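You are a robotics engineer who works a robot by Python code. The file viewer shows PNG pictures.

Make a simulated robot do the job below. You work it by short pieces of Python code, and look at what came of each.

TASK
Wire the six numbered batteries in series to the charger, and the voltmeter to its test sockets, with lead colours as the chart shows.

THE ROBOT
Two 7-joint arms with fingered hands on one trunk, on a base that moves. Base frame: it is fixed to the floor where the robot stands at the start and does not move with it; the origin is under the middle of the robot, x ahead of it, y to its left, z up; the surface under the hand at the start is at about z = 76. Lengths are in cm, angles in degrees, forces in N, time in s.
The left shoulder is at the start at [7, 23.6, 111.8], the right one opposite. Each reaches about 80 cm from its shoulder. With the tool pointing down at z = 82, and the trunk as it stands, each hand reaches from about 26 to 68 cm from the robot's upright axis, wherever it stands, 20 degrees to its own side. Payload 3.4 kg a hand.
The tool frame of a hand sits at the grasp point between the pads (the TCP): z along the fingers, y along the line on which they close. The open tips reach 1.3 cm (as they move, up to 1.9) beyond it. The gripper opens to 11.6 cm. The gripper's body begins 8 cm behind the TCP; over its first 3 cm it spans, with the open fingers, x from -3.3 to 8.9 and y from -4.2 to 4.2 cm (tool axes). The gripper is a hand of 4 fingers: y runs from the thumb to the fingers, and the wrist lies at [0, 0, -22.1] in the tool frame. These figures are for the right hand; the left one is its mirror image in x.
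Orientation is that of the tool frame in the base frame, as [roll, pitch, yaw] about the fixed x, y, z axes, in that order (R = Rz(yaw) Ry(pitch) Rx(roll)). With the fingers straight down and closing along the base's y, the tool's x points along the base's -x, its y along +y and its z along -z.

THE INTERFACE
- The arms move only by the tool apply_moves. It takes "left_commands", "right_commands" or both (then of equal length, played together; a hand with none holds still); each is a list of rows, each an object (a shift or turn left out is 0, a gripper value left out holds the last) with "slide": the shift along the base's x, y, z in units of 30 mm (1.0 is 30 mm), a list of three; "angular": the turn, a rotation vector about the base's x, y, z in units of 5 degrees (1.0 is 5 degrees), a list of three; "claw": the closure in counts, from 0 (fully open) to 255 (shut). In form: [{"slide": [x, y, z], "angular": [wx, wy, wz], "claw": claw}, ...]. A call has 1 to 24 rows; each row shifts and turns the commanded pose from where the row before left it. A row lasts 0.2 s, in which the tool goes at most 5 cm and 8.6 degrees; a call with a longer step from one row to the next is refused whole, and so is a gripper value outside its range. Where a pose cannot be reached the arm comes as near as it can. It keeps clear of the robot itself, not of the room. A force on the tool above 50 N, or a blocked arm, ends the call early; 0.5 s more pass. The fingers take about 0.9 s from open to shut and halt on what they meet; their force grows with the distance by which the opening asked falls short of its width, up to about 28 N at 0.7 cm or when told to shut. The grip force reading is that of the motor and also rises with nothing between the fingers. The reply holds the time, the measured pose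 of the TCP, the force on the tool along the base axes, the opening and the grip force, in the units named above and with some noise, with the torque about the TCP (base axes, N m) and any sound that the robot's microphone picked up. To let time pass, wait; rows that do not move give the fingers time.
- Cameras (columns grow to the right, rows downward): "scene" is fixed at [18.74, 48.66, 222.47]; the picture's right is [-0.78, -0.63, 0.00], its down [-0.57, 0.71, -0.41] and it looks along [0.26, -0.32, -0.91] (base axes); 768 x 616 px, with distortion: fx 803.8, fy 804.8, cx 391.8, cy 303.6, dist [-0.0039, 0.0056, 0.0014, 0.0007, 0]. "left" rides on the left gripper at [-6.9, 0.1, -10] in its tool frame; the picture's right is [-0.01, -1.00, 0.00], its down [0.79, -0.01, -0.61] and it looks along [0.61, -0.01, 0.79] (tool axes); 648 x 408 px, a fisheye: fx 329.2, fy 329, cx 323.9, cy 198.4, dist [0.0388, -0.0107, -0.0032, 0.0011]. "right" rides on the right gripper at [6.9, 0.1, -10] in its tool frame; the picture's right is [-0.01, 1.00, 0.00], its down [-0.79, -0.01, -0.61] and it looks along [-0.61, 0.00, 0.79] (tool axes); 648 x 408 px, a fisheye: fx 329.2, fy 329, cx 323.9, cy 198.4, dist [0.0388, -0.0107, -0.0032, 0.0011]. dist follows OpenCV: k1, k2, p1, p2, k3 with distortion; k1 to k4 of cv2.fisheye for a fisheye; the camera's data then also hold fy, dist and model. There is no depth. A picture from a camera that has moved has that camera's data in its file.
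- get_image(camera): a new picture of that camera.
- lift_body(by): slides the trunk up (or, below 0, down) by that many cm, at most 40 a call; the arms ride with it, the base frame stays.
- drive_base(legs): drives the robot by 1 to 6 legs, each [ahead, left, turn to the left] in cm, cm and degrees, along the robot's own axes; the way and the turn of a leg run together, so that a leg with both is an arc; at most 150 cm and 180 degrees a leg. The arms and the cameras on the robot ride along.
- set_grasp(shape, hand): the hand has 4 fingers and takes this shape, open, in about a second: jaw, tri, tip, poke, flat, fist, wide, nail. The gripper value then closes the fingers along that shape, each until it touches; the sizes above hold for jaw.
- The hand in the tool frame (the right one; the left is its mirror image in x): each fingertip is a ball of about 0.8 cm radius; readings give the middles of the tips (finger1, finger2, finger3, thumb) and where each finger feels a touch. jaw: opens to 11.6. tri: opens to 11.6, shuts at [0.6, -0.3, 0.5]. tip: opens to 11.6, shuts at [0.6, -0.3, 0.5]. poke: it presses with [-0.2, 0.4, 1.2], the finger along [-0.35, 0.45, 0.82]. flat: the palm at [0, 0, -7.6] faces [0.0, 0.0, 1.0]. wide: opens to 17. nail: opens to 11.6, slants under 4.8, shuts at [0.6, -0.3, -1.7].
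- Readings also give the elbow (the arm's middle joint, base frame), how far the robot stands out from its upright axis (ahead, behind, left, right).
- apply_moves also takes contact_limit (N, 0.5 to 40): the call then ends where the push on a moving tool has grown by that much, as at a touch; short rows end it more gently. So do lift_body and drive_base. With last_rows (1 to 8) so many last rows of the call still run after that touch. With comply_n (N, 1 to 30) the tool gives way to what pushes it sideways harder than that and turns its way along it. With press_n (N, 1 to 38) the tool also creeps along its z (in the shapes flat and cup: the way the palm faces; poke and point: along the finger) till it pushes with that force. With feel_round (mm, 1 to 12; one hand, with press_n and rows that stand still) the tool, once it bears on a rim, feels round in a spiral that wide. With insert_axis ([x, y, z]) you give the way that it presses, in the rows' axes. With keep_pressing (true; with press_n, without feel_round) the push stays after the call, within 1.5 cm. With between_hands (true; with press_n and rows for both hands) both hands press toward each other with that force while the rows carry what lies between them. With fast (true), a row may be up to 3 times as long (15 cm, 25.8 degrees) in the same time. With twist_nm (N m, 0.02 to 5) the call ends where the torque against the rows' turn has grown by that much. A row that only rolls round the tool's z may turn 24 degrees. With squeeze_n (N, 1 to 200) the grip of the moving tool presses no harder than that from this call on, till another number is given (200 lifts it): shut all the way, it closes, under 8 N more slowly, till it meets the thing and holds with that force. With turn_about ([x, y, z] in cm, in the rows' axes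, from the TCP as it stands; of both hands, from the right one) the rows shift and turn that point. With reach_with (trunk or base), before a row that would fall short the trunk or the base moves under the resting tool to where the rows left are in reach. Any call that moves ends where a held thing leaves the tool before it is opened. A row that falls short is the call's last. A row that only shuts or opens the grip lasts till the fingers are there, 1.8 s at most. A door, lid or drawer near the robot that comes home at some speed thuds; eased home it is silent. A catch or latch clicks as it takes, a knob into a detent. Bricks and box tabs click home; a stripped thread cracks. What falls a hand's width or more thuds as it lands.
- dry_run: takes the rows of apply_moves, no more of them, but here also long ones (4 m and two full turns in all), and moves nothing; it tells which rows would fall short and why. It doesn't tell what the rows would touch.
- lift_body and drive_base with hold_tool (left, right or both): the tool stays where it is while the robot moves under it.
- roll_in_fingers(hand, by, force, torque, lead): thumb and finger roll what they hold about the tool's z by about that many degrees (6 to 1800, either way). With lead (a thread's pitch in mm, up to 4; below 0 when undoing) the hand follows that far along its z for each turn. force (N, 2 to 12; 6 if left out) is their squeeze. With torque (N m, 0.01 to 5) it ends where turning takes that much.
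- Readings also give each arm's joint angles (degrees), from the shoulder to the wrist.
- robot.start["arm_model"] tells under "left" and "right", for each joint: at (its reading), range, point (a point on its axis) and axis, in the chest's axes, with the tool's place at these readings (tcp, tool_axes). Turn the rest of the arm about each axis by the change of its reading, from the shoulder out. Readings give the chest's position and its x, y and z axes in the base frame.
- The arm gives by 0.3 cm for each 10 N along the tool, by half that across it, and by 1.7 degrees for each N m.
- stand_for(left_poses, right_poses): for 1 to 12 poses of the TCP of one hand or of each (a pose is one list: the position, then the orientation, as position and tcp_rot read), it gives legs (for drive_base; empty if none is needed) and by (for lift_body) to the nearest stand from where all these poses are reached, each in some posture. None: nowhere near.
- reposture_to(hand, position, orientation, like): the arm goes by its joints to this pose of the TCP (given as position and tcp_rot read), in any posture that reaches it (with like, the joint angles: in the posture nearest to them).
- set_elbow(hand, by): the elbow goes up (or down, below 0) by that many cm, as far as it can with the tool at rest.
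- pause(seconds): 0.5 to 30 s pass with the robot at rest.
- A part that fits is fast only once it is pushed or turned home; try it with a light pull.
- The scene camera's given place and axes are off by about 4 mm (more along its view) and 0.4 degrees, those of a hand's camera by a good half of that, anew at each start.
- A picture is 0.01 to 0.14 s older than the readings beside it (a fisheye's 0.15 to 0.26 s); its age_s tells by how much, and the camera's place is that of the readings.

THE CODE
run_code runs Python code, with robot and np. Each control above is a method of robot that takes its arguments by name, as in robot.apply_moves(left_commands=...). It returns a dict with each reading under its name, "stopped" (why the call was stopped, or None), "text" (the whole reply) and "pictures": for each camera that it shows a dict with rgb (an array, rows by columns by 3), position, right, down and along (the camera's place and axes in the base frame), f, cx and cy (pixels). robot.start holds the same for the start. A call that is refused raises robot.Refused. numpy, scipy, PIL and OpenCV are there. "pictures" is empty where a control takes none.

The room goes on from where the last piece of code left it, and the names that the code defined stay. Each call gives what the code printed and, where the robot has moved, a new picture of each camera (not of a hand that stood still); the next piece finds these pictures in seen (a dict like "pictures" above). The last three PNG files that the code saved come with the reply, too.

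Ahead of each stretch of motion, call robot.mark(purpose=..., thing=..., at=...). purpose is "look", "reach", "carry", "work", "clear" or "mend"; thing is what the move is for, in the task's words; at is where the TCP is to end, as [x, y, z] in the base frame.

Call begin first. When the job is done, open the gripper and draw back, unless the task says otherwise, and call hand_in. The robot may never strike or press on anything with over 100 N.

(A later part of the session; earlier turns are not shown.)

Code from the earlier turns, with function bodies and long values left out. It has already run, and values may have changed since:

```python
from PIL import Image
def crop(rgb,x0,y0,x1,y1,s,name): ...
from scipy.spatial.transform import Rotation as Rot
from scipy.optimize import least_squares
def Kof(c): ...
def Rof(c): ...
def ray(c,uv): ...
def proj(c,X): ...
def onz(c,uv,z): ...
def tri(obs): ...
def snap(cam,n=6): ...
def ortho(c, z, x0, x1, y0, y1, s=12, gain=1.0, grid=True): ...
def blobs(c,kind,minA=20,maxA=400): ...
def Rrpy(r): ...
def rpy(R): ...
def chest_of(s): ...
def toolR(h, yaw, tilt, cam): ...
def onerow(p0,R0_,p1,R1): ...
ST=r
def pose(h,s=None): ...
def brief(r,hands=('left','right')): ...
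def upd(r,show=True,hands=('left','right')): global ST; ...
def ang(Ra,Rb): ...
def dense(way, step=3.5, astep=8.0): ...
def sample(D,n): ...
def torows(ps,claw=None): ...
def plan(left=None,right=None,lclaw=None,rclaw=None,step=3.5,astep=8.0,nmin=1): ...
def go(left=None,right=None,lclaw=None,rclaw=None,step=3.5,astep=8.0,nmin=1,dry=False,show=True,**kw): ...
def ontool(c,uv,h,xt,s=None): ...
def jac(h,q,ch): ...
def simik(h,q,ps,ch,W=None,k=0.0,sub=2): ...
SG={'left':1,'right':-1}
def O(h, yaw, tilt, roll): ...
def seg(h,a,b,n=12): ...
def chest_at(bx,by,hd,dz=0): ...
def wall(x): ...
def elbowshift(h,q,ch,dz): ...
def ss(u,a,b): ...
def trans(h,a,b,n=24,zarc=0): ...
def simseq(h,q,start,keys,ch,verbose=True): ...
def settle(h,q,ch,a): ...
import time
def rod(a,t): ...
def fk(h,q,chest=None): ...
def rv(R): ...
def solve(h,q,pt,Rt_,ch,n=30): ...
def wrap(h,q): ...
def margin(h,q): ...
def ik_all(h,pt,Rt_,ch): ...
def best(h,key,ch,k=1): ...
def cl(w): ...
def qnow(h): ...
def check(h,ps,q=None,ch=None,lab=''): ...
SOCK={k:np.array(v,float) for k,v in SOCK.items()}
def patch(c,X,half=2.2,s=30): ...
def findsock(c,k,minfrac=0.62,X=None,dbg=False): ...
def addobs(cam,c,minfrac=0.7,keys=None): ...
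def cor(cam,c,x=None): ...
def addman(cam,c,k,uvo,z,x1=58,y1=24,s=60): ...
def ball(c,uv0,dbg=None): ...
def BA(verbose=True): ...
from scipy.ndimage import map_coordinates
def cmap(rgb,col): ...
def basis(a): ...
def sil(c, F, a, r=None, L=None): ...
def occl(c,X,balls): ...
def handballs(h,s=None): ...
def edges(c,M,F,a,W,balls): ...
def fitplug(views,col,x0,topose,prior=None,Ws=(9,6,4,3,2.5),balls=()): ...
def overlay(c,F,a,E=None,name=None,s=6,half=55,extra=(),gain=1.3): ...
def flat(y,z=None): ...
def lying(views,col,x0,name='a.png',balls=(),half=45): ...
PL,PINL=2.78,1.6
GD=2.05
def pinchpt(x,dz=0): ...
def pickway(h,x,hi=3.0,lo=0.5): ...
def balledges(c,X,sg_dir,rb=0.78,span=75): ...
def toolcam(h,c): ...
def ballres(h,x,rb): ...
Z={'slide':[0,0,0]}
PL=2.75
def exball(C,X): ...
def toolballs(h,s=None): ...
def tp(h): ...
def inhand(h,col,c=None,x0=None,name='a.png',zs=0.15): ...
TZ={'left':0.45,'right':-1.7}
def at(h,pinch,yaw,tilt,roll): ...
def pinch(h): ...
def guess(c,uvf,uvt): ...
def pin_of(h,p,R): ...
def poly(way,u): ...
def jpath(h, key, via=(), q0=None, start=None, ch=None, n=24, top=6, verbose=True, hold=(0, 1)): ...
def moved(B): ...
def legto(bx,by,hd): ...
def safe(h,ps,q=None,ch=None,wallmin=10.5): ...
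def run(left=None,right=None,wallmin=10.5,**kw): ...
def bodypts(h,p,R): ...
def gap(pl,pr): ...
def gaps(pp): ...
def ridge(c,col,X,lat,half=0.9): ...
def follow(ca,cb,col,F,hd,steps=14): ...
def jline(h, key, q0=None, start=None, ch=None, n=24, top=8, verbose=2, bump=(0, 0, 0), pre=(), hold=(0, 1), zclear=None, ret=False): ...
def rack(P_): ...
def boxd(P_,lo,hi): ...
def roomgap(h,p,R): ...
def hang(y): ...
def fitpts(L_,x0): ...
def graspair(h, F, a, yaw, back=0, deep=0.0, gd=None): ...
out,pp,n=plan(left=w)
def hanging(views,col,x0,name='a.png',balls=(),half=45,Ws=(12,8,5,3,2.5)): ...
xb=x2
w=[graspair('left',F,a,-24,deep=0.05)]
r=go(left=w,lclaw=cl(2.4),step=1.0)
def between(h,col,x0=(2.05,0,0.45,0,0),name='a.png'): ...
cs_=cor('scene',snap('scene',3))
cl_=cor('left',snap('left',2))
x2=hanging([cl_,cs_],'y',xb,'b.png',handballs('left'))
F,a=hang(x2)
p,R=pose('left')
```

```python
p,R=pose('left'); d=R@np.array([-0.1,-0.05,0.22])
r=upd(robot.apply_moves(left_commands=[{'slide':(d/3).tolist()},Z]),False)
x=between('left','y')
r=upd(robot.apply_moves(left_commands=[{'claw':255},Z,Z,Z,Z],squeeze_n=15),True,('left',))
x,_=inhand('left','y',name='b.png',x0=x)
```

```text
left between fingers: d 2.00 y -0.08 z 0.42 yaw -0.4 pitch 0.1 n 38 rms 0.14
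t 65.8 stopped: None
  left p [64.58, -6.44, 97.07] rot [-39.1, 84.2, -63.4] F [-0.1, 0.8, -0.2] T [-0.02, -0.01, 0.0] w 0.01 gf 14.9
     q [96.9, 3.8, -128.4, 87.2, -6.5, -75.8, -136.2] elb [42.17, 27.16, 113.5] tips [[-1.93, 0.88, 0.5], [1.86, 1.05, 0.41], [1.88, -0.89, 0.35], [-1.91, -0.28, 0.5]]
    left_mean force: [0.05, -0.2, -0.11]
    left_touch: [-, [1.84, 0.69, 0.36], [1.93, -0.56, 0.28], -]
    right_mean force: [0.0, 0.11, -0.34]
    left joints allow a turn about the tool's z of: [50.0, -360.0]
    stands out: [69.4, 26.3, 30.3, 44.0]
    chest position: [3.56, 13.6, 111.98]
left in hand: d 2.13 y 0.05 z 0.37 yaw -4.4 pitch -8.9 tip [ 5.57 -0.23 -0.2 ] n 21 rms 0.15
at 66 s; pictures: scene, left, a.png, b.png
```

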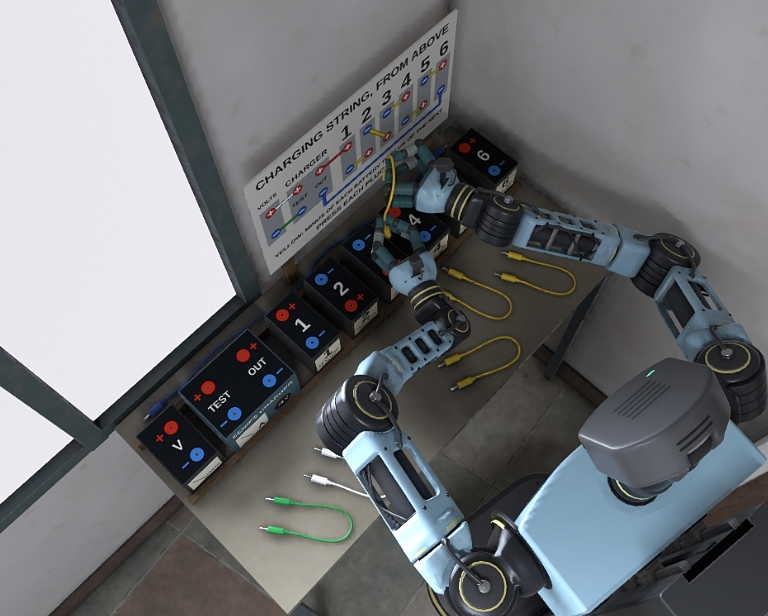

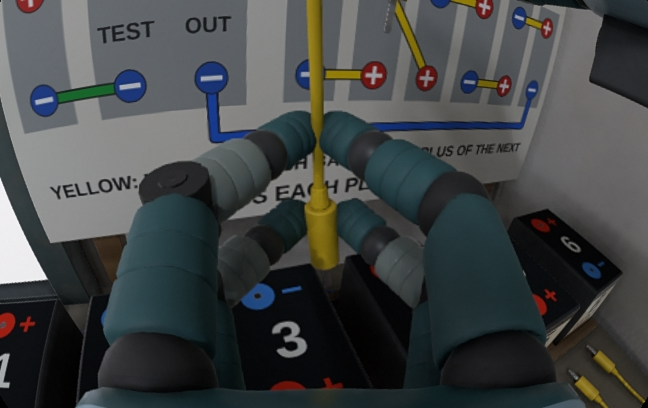

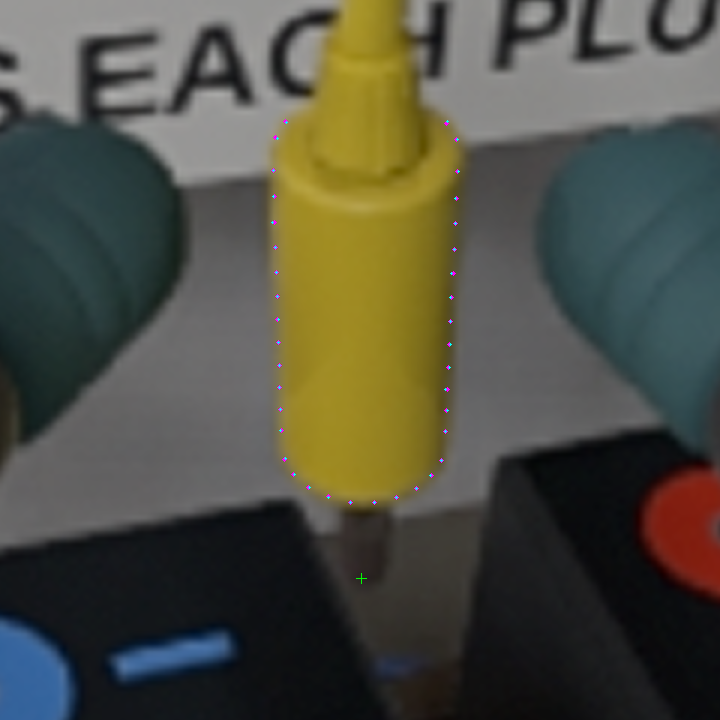

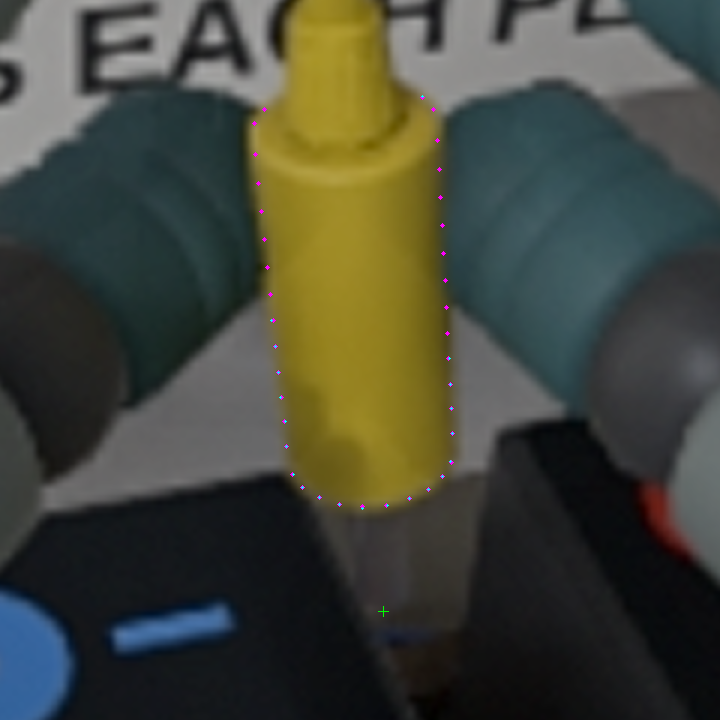

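```python
def inhand(h,col,c=None,x0=None,name='a.png',zs=0.15,shrink=0.1,nomask=False):
    c=c or snap(h,5); tc=cor(h,toolcam(h,c)); T=np.array(ST[h+'_fingertips']); far=T[T[:,0]*SG[h]>0]; m=far.mean(0)
    x0=np.array([2.1,m[1],m[2],0,0]) if x0 is None else np.array(x0,float)
    x,E,s=fitplug([tc],col,x0,tp(h),prior=lambda y:(y-x0)/[1,0.3,zs,20,25],balls=[] if nomask else [(b,rb-shrink) for b,rb in toolballs(h)],Ws=(6,4,3,2.5))
    F,a=tp(h)(x); sd=np.sqrt(np.diag(np.linalg.inv(s.jac.T@s.jac)))*0.4
    print(h,'in hand: d %.2f y %.2f z %.2f yaw %.1f pitch %.1f'%tuple(x),'tip',F+a*PINL,'n',len(E[0][0]),'rms %.2f'%(0.6*np.sqrt(np.mean(s.fun**2))),'sd',sd)
    im=overlay(tc,F,a,E[0],name,half=60); return x,im
c=snap('left',8)
x,_=inhand('left','y',c,x,'a.png',zs=1,nomask=True)
x_,_=inhand('left','y',c,x,None,zs=1)
cs_=cor('scene',snap('scene',5)); cl_=cor('left',c); x2=hanging([cl_,cs_],'y',x2,'b.png',[],Ws=(12,8,5,3,2.5))
F,a=hang(x2); p,R=pose('left'); print(R.T@a)
```

```text
left in hand: d 2.03 y 0.06 z 0.25 yaw -4.6 pitch -7.5 tip [ 5.49 -0.23 -0.22] n 38 rms 0.17 sd [0.03 0.   0.05 0.15 0.86]
left in hand: d 2.06 y 0.05 z 0.28 yaw -4.3 pitch -7.5 tip [ 5.52 -0.22 -0.2 ] n 21 rms 0.10 sd [0.06 0.02 0.1  0.58 1.88]
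hanging face [64.59 -6.59 93.42] lean [-3.3 -7.3] n [38, 38] rms 0.41
[ 0.99 -0.08 -0.08]
at 66 s; pictures: a.png, b.png
```

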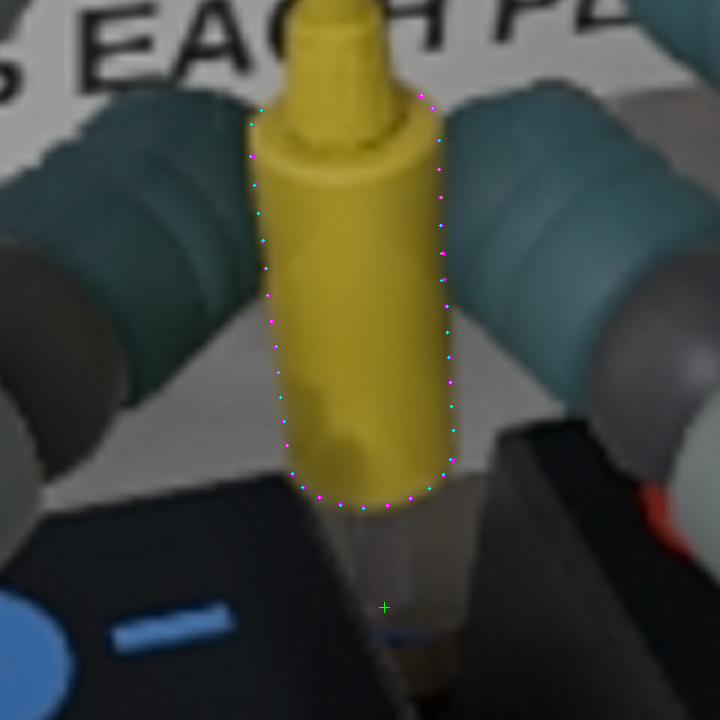

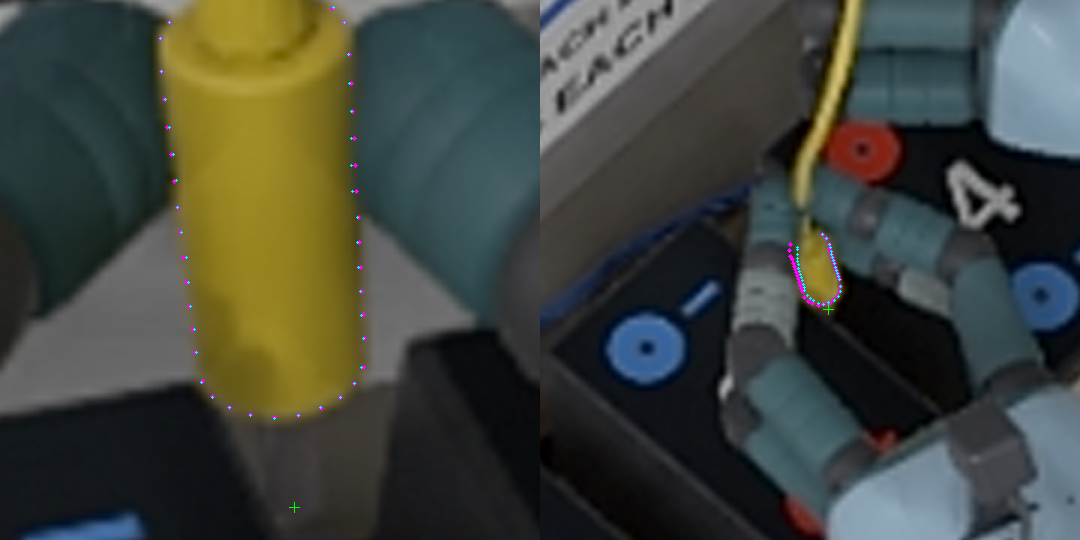

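```python
HELD={'left':x}
def insR(h,x,yaw,pmax=2.0):
    # hand orientation that makes the held plug upright, never tipping the fingers up by more than pmax
    R=O(h,yaw,90,180); y=np.array(x,float); y[4]=max(y[4],-pmax); a=R@tp(h)(y)[1]
    return Rot.align_vectors([[0,0,-1.]],[a])[0].as_matrix()@R
def tiptool(h,x): F,a=tp(h)(x); return F+a*PINL
def over(h,k,yaw,dz,x=None):
    x=HELD[h] if x is None else x; R=insR(h,x,yaw); return SOCK[k]+[0,0,dz]-R@tiptool(h,x),R
wl=[over('left','3-',-24,3.0),over('left','3-',-24,1.0)]; wr=[at('right',(68.5,-17.5,97),5,90,180)]
out,pp,n=plan(wl,wr,step=2); print(gaps(pp).round(1))
robot.mark(purpose='carry',thing='yellow lead, plug for battery 3 minus',at=wl[-1][0].round(1).tolist())
r=run(wl,wr,step=2)
def aim(h,col,k,name='a.png',c=None,nomask=True):
    c=c or snap(h,6); x,_=inhand(h,col,c,HELD[h],None,zs=1,nomask=nomask); HELD[h]=x
    cw=cor(h,c); tc=cor(h,toolcam(h,c)); R=Rof(cw).T@Rof(tc); p=cw['position']-R@tc['position']
    F,a=tp(h)(x); F=p+R@F; a=R@a; tip=F+a*PINL
    f=findsock(cw,k,0.3); Xs=f[1] if f else SOCK[k]
    print('tip',tip,'axis',a,'socket seen',None if f is None else (f[1],round(f[2],2),round(f[3],2)),'map',SOCK[k],'=> socket-tip',Xs-tip,'cam-tcp minus reading',p-pose(h)[0])
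    overlay(cw,F,a,None,name,half=60,extra=[Xs,np.r_[tip[:2],Xs[2]]],gain=1.6)
    return Xs-tip,a
e,a=aim('left','y','3-')
```

```text
[3.5 3.4 3.6 2.9 2.1 2.1 2.8]
 left q [  91    1 -134   70   -9  -64 -136] elb [ 42.  26. 110.] elb zmin 110 wall(elb,wrist) 70.0 46.5 wrist zmin 91 margin 13 err 0.0 dq 3
 right q [ 45  31 -47  85  -9 -18 148] elb [ 19. -28.  96.] elb zmin 96 wall(elb,wrist) 13.3 25.0 wrist zmin 99 margin 24 err 0.0 dq 3
t 68.4 stopped: None
  left p [70.63, -5.01, 91.58] rot [64.9, 84.8, 41.3] F [0.7, -0.8, 0.1] T [0.0, 0.03, 0.02] w 0.01 gf 15.1
     q [86.7, 3.9, -128.2, 69.8, -13.7, -63.9, -141.0] elb [41.91, 27.6, 108.61] tips [[-1.93, 0.88, 0.5], [1.86, 1.05, 0.41], [1.88, -0.89, 0.35], [-1.91, -0.28, 0.5]]
  right p [70.19, -17.07, 98.87] rot [-71.0, -89.7, -103.8] F [-0.2, -0.4, 0.4] T [0.02, -0.01, -0.01] w 0.01 gf 28.3
     q [43.2, 29.6, -43.9, 84.7, -6.5, -17.6, 143.6] elb [18.63, -26.99, 95.37] tips [[1.93, 0.73, -1.68], [-1.91, 0.5, -2.1], [-1.93, -0.51, -2.07], [1.88, -0.5, -1.59]]
    left_touch: [-, [1.87, 0.67, 0.25], [1.97, -0.53, -0.02], -]
    left joints allow a turn about the tool's z of: [40.0, -360.0]
    right joints allow a turn about the tool's z of: [130.0, -360.0]
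    stands out: [72.3, 26.3, 30.6, 43.2]
    chest position: [3.51, 13.64, 111.96]
left in hand: d 2.04 y 0.05 z 0.17 yaw -4.3 pitch -11.4 tip [ 5.46 -0.22 -0.55] n 38 rms 0.30 sd [0.04 0.01 0.06 0.19 1.18]
tip [70.31 -4.56 86.12] axis [-0.14  0.07 -0.99] socket seen (array([70.54, -4.83, 85.02]), np.float64(1.2), 0.97) map [70.6  -4.88 85.02] => socket-tip [ 0.23 -0.27 -1.1 ] cam-tcp minus reading [-0.11  0.09  0.01]
at 68 s; pictures: scene, right, left, a.png
```

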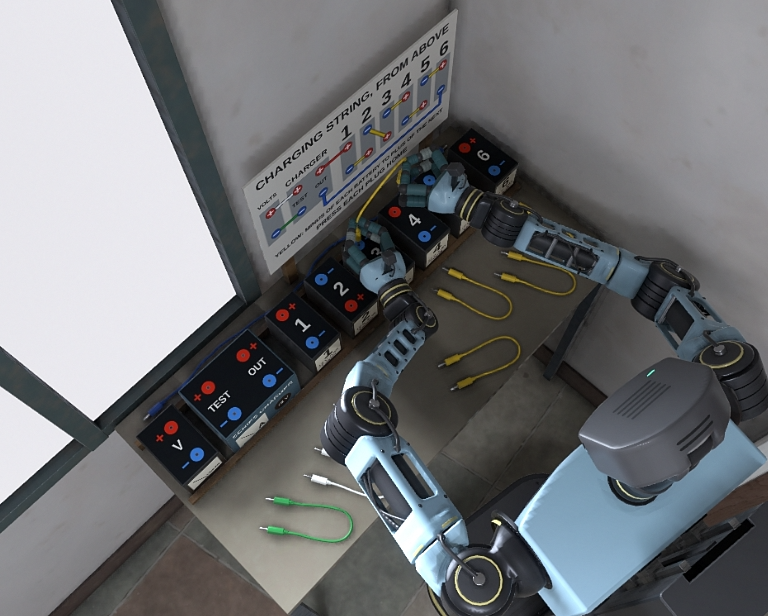

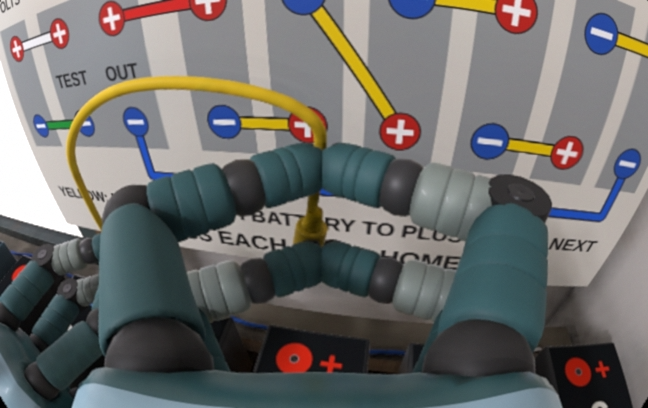

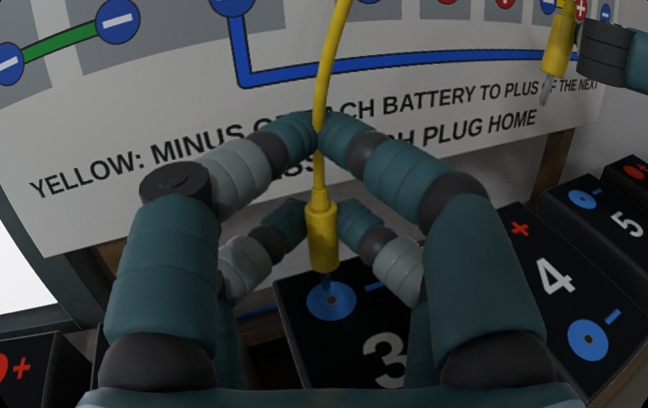

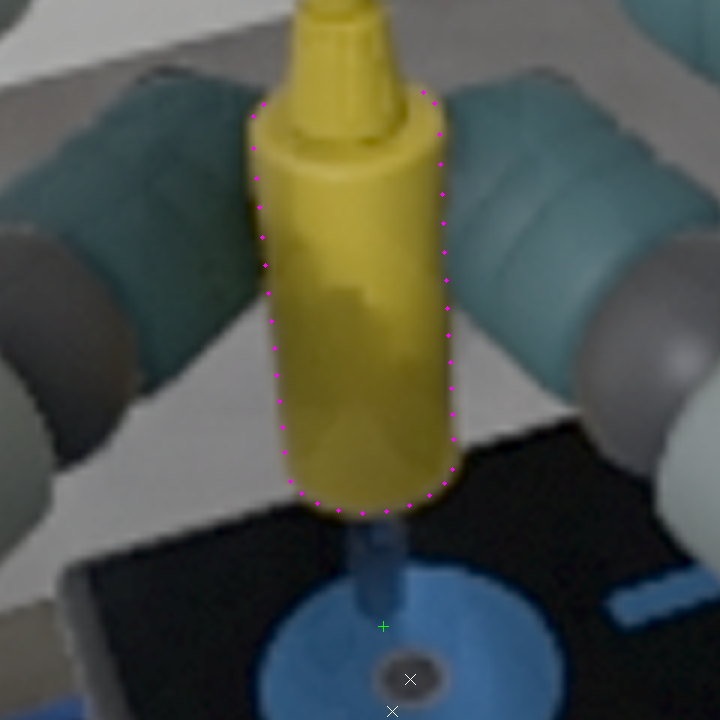

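```python
from scipy.ndimage import gaussian_filter
def pintip(c,F,a,W=7):
    im=c['rgb'].astype(float); im=np.sqrt(im+10)
    G=[np.stack([gaussian_filter(im[...,k],0.7,order=o) for k in range(3)],-1) for o in ((0,1),(1,0))]
    C=F+a*(PINL-0.2); uc=proj(c,C); d=C-c['position']; d/=np.linalg.norm(d); e1=a-d*(a@d); e1/=np.linalg.norm(e1); e2=np.cross(d,e1)
    th=np.radians(np.linspace(-80,80,11)); P_=[C+0.19*(np.cos(t)*e1+np.sin(t)*e2) for t in th]; N=[np.cos(t)*e1+np.sin(t)*e2 for t in th]; wt=[1.0]*11
    for s_ in (0.15,0.3,0.45):
        for sg in (1,-1): P_.append(C-a*s_+0.2*sg*e2); N.append(sg*e2); wt.append(0.7)
    P_=np.array(P_); uv=proj(c,P_); n=proj(c,P_+0.01*np.array(N))-uv; n/=np.linalg.norm(n,axis=1)[:,None]
    g=np.arange(-W,W+0.01,0.25); DX,DY=np.meshgrid(g,g); Q=uv[None]+np.c_[DX.ravel(),DY.ravel()][:,None]
    gr=np.stack([sum(map_coordinates(G[j][...,k],[Q[...,1],Q[...,0]],order=1)*n[:,j] for j in (0,1)) for k in range(3)],-1)
    sc=(np.sqrt(np.linalg.norm(gr,axis=2))*wt).sum(1)-0.004*(DX**2+DY**2).ravel()*np.sqrt(np.linalg.norm(gr,axis=2)).mean()*10
    i=sc.argmax(); return uc+[DX.ravel()[i],DY.ravel()[i]],sc[i]/np.median(sc)
def inhand(h,col,c=None,x0=None,name='a.png',zs=1,nomask=True,tipuv=None,usetip=True):
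    c=c or snap(h,5); tc=cor(h,toolcam(h,c)); x0=np.array([2.05,0,TZ[h],0,0]) if x0 is None else np.array(x0,float)
    balls=[] if nomask else [(b,rb-0.1) for b,rb in toolballs(h)]
    pr=lambda y:(y-x0)/[1,0.5,zs,20,25]
    x,E,s=fitplug([tc],col,x0,tp(h),prior=pr,balls=balls,Ws=(6,4,3,2.5)); xa=x.copy(); q=0
    if usetip:
        uv,q=pintip(tc,*tp(h)(x)) if tipuv is None else (np.array(tipuv),9)
        def pr2(y): F,a=tp(h)(y); return np.r_[pr(y),np.tile((proj(tc,F+a*(PINL-0.2))-uv)/0.8,4)]
        x,E,s=fitplug([tc],col,x,tp(h),prior=pr2,balls=balls,Ws=(4,3,2.5))
    F,a=tp(h)(x)
    print(h,'in hand: d %.2f y %.2f z %.2f yaw %.1f pitch %.1f'%tuple(x),'tip',F+a*PINL,'(body only',tiptool(h,xa),') n',len(E[0][0]),'rms %.2f pin q %.2f'%(0.6*np.sqrt(np.mean(s.fun**2)),q))
    im=overlay(tc,F,a,E[0],name,half=60); return x,im
c=snap('left',10); e,a=aim('left','y','3-',c=c)
crop((255*(c['rgb']/255.)**0.55).astype(np.uint8),295,255,365,325,12,'b.png')
crop((255*(c['rgb']/255.)**0.7).astype(np.uint8),500,0,648,130,6,'c.png')
```

```text
left in hand: d 1.96 y 0.04 z 0.04 yaw -4.1 pitch -8.6 tip [ 5.41 -0.21 -0.49] (body only [ 5.45 -0.22 -0.55] ) n 38 rms 0.29 pin q 2.24
tip [70.36 -4.58 86.17] axis [-0.1   0.06 -0.99] socket seen (array([70.54, -4.83, 85.02]), np.float64(1.2), 0.97) map [70.6  -4.88 85.02] => socket-tip [ 0.18 -0.25 -1.15] cam-tcp minus reading [-0.11  0.09  0.01]
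at 68 s; pictures: a.png, b.png, c.png
```

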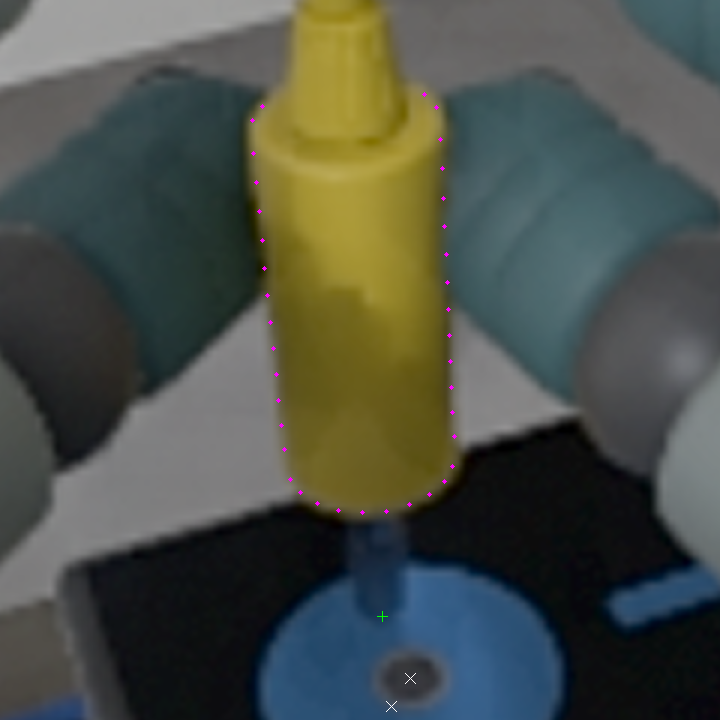

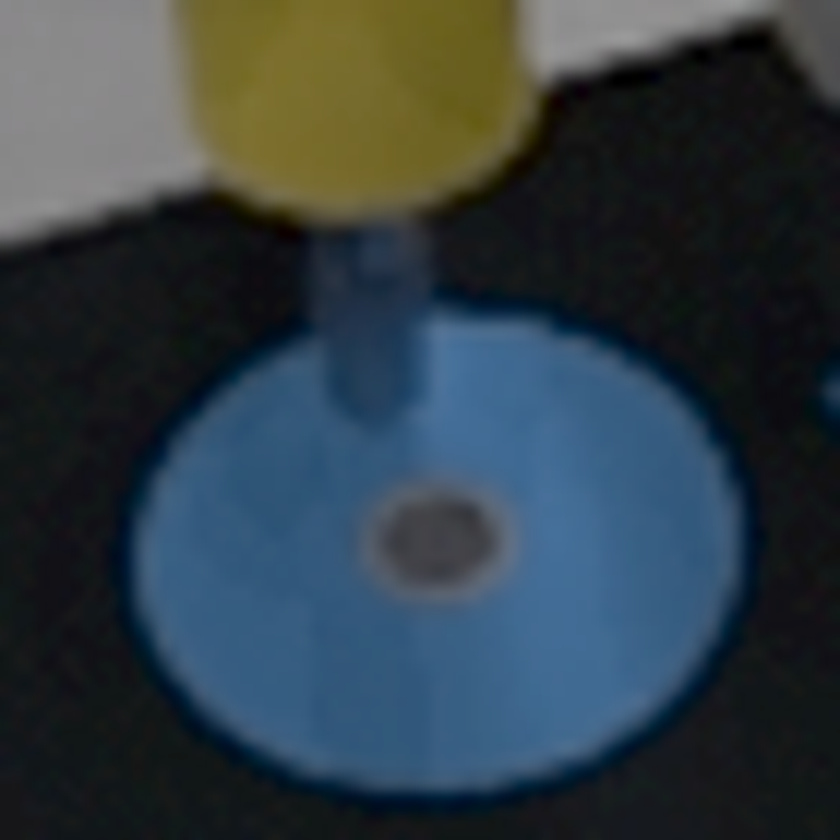

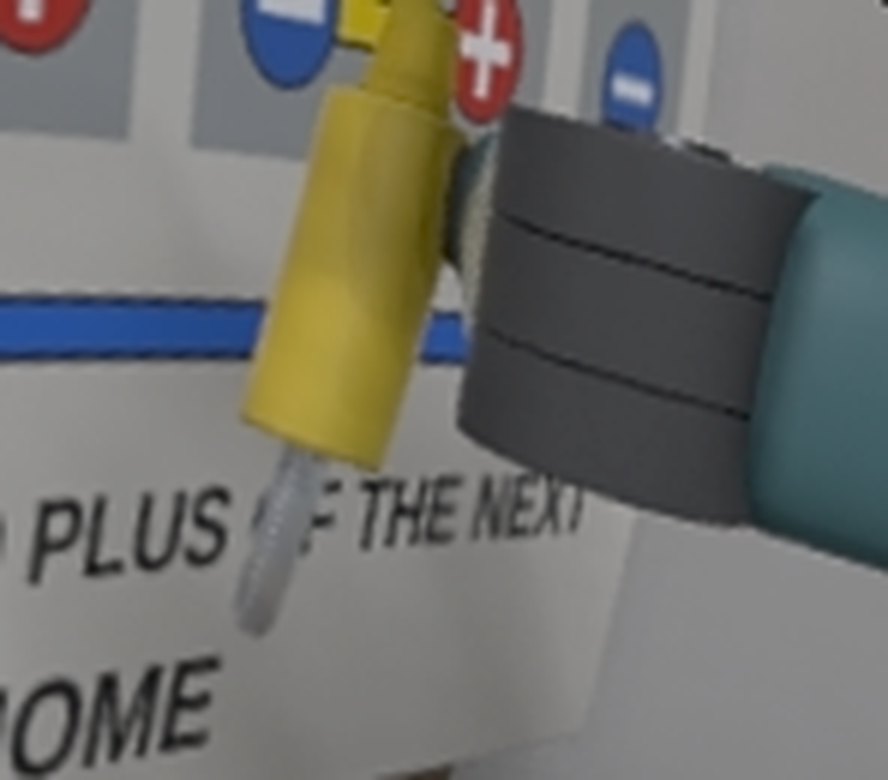

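```python
def rows_d(d,n): return [{'slide':(np.array(d,float)/3/n).tolist()}]*n
robot.mark(purpose='work',thing='yellow lead, plug into battery 3 minus',at=(pose('left')[0]+[0.2,-0.25,-2.7]).round(1).tolist())
z0=pose('left')[0][2]
r=upd(robot.apply_moves(left_commands=rows_d([e[0],e[1],-0.6],2)+rows_d([0,0,-1.3],6),contact_limit=5),True,('left',))
print('went down',z0-pose('left')[0][2])
c=snap('left',4); e,a=aim('left','y','3-',c=c)
```

```text
t 70.8 stopped: stopped in row 8 (left hand): the force on the tool changed by as much as was asked; the commanded pose now lies on the row's line, as far along as the tool got
  left p [70.65, -5.23, 90.12] rot [64.1, 84.7, 40.5] F [0.3, -1.0, 2.3] T [-0.01, -0.05, 0.0] w 0.01 gf 15.0
     q [83.0, 3.3, -126.5, 66.3, -16.7, -63.1, -141.1] elb [41.92, 27.48, 107.16] tips [[-1.92, 0.8, 0.59], [1.86, 1.05, 0.41], [1.88, -0.89, 0.35], [-1.91, -0.28, 0.5]]
    left_touch: [-, [1.84, 0.73, 0.15], [1.86, -0.39, 0.14], -]
    left joints allow a turn about the tool's z of: [40.0, -360.0]
    stands out: [72.3, 26.3, 30.3, 43.2]
    chest position: [3.48, 13.66, 112.24]
    stopped in row 8 (left hand): the force on the tool changed by as much as was asked; the commanded pose now lies on the row's line, as far along as the tool got
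went down 1.4599999999999937
left in hand: d 1.89 y 0.07 z -0.03 yaw -4.1 pitch -8.3 tip [ 5.34 -0.18 -0.54] (body only [ 5.38 -0.2  -0.58] ) n 38 rms 0.32 pin q 1.51
tip [70.39 -4.78 84.92] axis [-0.09  0.05 -0.99] socket seen (array([70.54, -4.88, 85.02]), np.float64(1.19), 0.83) map [70.6  -4.88 85.02] => socket-tip [ 0.15 -0.09  0.1 ] cam-tcp minus reading [-0.08  0.07  0.15]
at 71 s; pictures: scene, left, a.png
```

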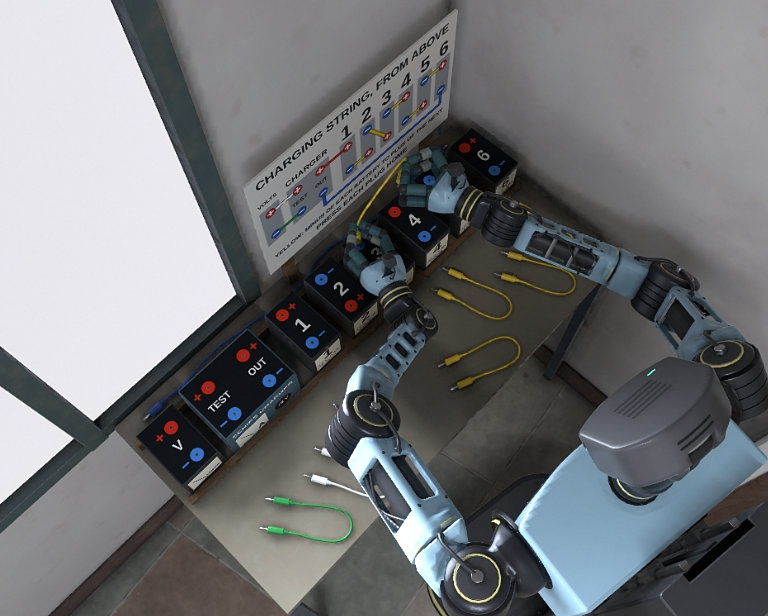

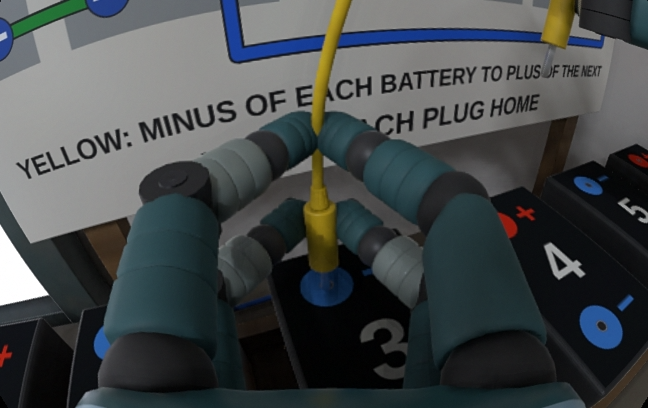

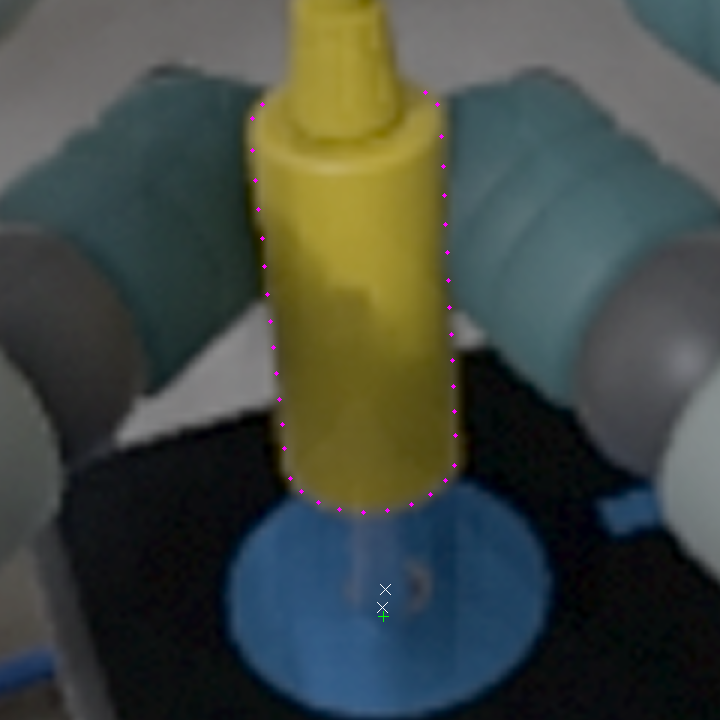

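```python
z0=pose('left')[0][2]
r=upd(robot.apply_moves(left_commands=rows_d([0.05,-0.02,0.3],1)+rows_d([0.17,-0.10,0.05],1)+[Z]),False)
e,a=aim('left','y','3-',name='b.png')
```

```text
left in hand: d 2.10 y 0.11 z 0.24 yaw -4.9 pitch -16.7 tip [ 5.43 -0.19 -0.81] (body only [ 5.38 -0.14 -0.68] ) n 38 rms 0.40 pin q 2.08
tip [70.42 -4.77 84.97] axis [-0.23  0.1  -0.97] socket seen (array([70.56, -4.85, 85.02]), np.float64(1.18), 0.94) map [70.6  -4.88 85.02] => socket-tip [ 0.14 -0.08  0.04] cam-tcp minus reading [-0.11  0.09 -0.11]
at 72 s; pictures: scene, right, b.png
```

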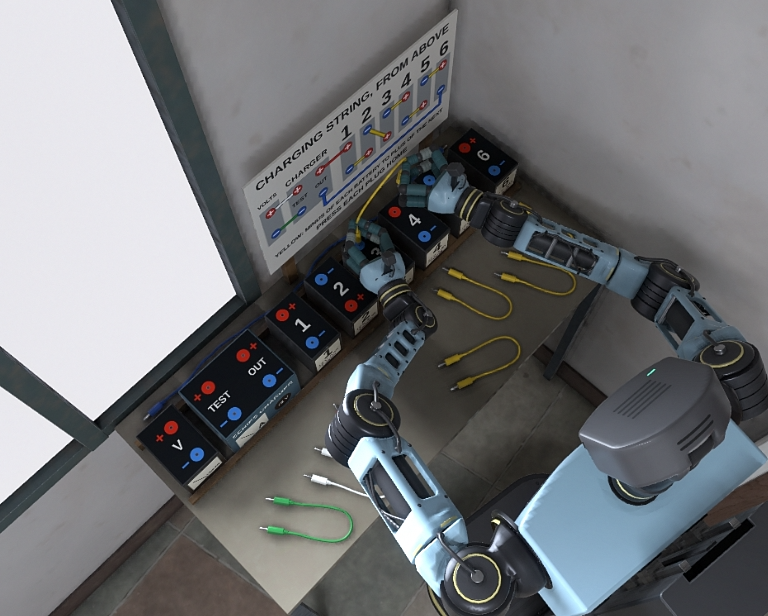

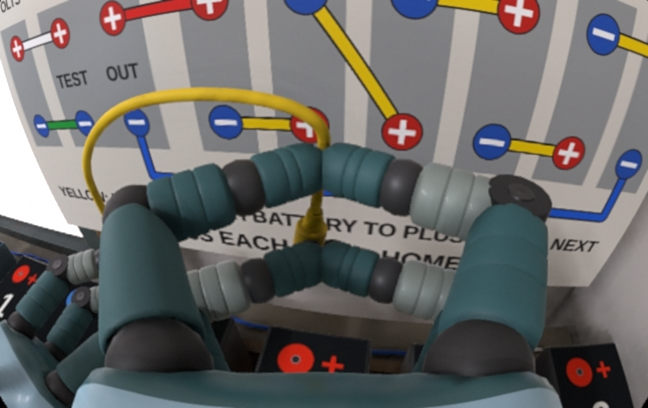

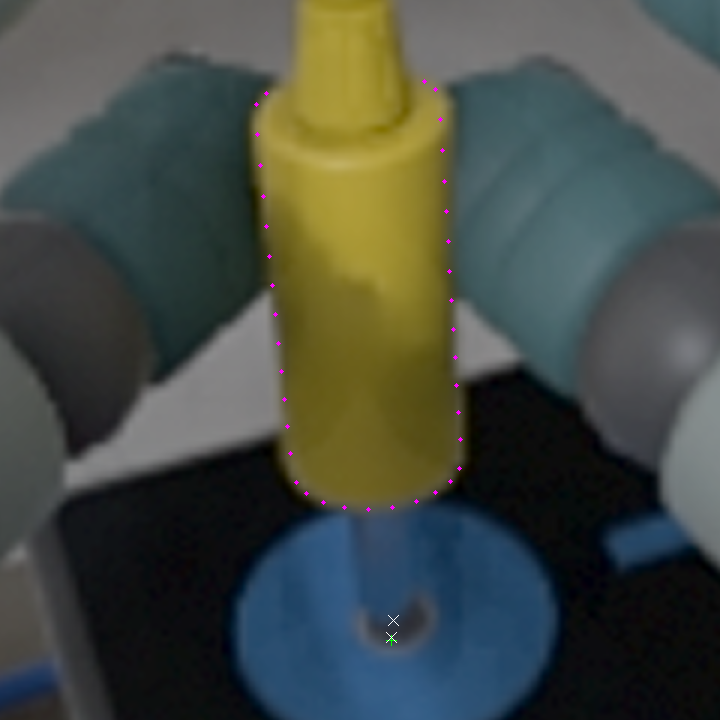

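```python
brief(ST,('left',)); z0=pose('left')[0][2]
r=upd(robot.apply_moves(left_commands=rows_d([0.07,-0.09,0],1)+rows_d([0,0,-1.4],7),contact_limit=6),True,('left',))
print('went down',z0-pose('left')[0][2])
c=snap('left',4); x,_=inhand('left','y',c,HELD['left'],'a.png',usetip=False)
crop((255*(c['rgb']/255.)**0.55).astype(np.uint8),270,190,380,320,7,'b.png')
```

```text
t 71.5 stopped: None
  left p [70.98, -5.34, 90.54] rot [64.9, 84.8, 41.2] F [0.1, -0.3, 0.0] T [0.03, -0.02, 0.03] w 0.01 gf 15.2
     q [83.3, 3.2, -126.3, 65.9, -16.3, -62.5, -141.3] elb [41.69, 27.28, 107.29] tips [[-1.92, 0.8, 0.59], [1.86, 1.05, 0.41], [1.88, -0.89, 0.35], [-1.91, -0.28, 0.5]]
    left_touch: [-, [1.81, 0.72, 0.19], [1.85, -0.36, 0.16], -]
    left joints allow a turn about the tool's z of: [40.0, -360.0]
    stands out: [72.3, 26.3, 30.3, 43.2]
    chest position: [3.51, 13.65, 112.24]
t 74.1 stopped: None
  left p [70.94, -5.34, 89.08] rot [65.1, 84.8, 41.5] F [-0.1, 0.0, 0.8] T [-0.03, 0.0, 0.0] w 0.01 gf 11.2
     q [81.1, 2.0, -126.8, 62.9, -17.6, -62.0, -140.0] elb [41.38, 26.64, 106.19] tips [[-1.86, 0.8, 0.49], [1.89, 0.58, 0.29], [1.9, -0.4, 0.17], [-1.91, -0.28, 0.5]]
    left joints allow a turn about the tool's z of: [40.0, -350.0]
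    stands out: [72.3, 26.3, 30.2, 43.2]
    chest position: [3.5, 13.66, 112.24]
went down 1.460000000000008
left in hand: d 2.75 y 0.30 z 0.95 yaw -0.1 pitch -20.3 tip [ 5.98  0.29 -0.56] (body only [ 5.98  0.29 -0.56] ) n 23 rms 0.45 pin q 0.00
at 74 s; pictures: scene, left, a.png, b.png
```

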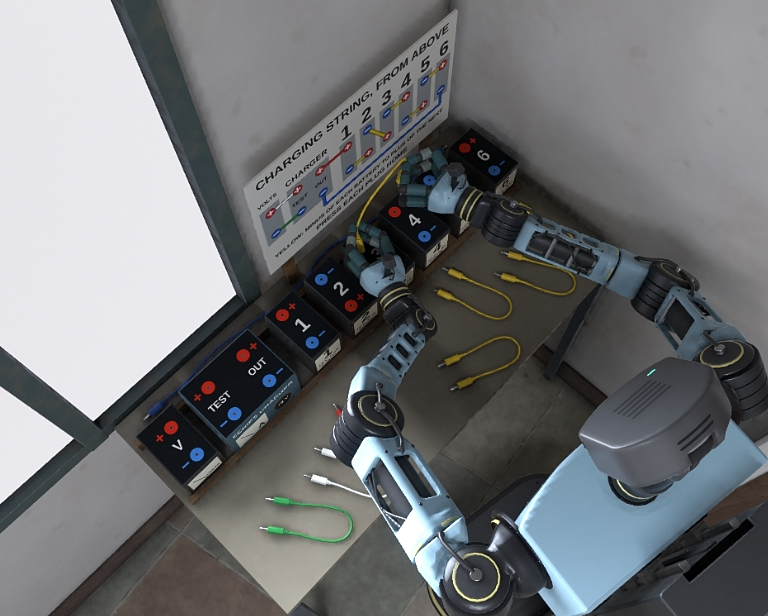

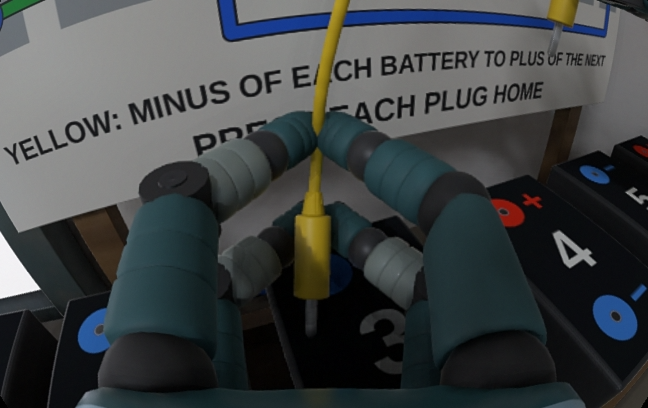

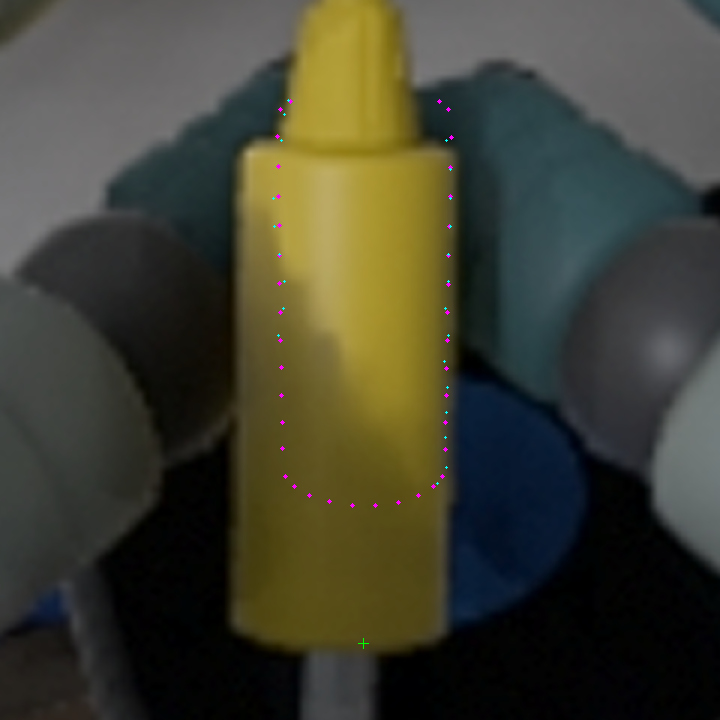

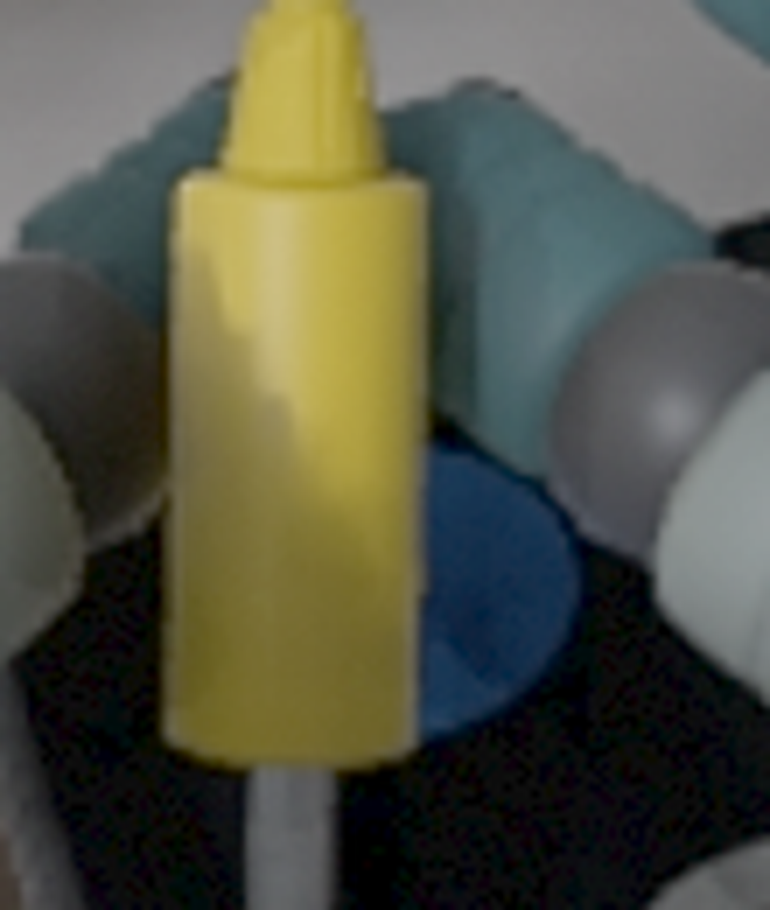

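```python
wl=[at('left',pinch('left')+[0,0,3],-24,90,180),at('left',(65.5,-7,96.5),-24,90,180)]; wr=[at('right',(68,-16,100),5,90,180),at('right',(67.5,-12,107),8,90,180)]
out,pp,n=plan(wl,wr,step=2); print(gaps(pp).round(1))
robot.mark(purpose='mend',thing='yellow lead, plug for battery 3 minus',at=wl[-1][0].round(1).tolist())
r=run(wl,wr,step=2,show=False)
r=upd(robot.apply_moves(left_commands=[{'claw':cl(2.8)},{'slide':[0,0,0.25]},{'slide':[0,0,0.25]},Z,Z]),True,('left',))
```

```text
[4.5 3.7 3.2 3.4 4.  3.5 3.1]
 left q [  94    8 -119   88   -5  -71 -150] elb [ 43.  29. 113.] elb zmin 108 wall(elb,wrist) 71.4 46.1 wrist zmin 88 margin 22 err 0.0 dq 5
 right q [ 56  32 -51  95   8 -31 140] elb [ 21. -29. 100.] elb zmin 96 wall(elb,wrist) 13.5 25.2 wrist zmin 99 margin 29 err 0.0 dq 3
t 77.7 stopped: None
  left p [65.08, -6.93, 99.79] rot [47.5, 89.8, 23.5] F [0.4, -0.5, -0.3] T [-0.02, 0.02, -0.01] w 2.89 gf 0.0
     q [95.2, 9.1, -117.9, 89.4, -4.4, -71.0, -151.4] elb [42.44, 29.5, 113.14] tips [[-1.87, 2.27, 0.56], [1.99, 2.17, 0.5], [1.89, -2.19, 0.5], [-1.93, -2.29, 0.5]]
    left_mean force: [-0.08, 0.25, -0.49]
    right_mean force: [0.63, 0.6, -0.12]
    left joints allow a turn about the tool's z of: [50.0, -290.0]
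    stands out: [70.0, 26.3, 32.1, 43.8]
    chest position: [3.51, 13.67, 112.23]
at 78 s; pictures: scene, right, left
```

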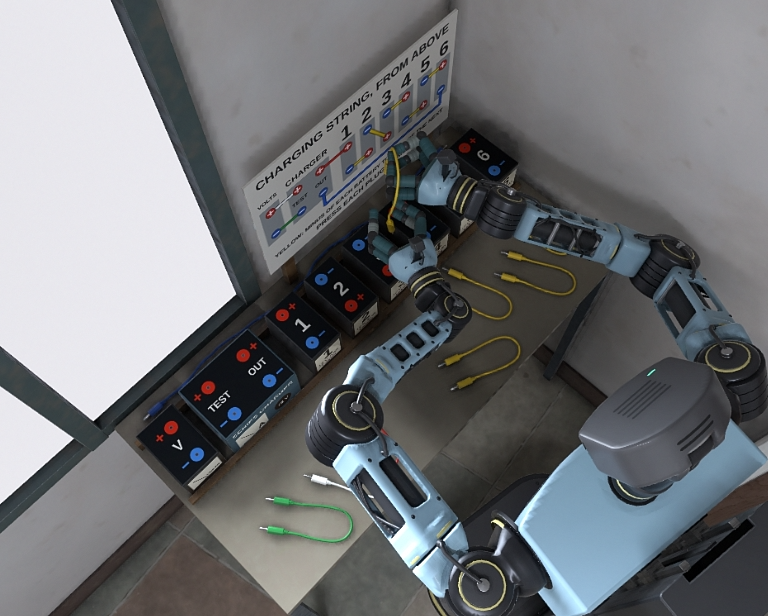

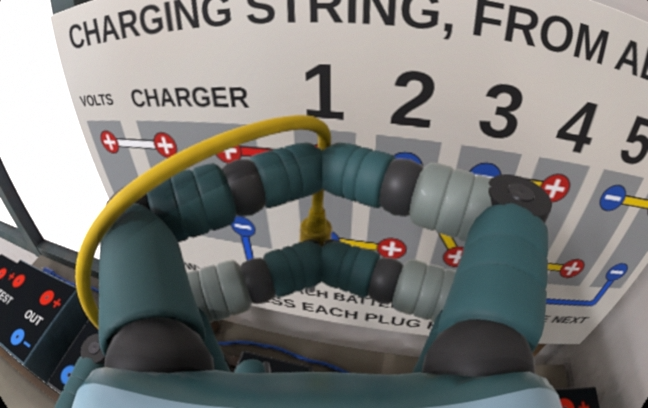

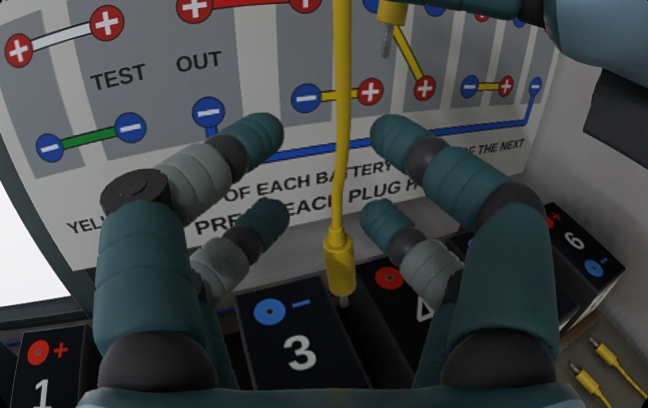

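```python
x=between('left','y',(3.9,-0.7,0.3,-8,0))
c=snap('left',4); x,_=inhand('left','y',c,x,'a.png')
crop(c['rgb'],270,60,410,320,4,'b.png')
S=snap('scene',5); crop((255*(S['rgb']/255.)**0.7).astype(np.uint8),360,180,430,260,12,'c.png')
```

```text
left between fingers: d 3.53 y -0.50 z -0.16 yaw -7.2 pitch -1.4 n 38 rms 0.25
left in hand: d 3.54 y -0.51 z -0.12 yaw -7.0 pitch -2.1 tip [ 7.   -1.13 -0.31] (body only [ 6.96 -1.14 -0.3 ] ) n 38 rms 0.24 pin q 2.95
at 78 s; pictures: a.png, b.png, c.png
```

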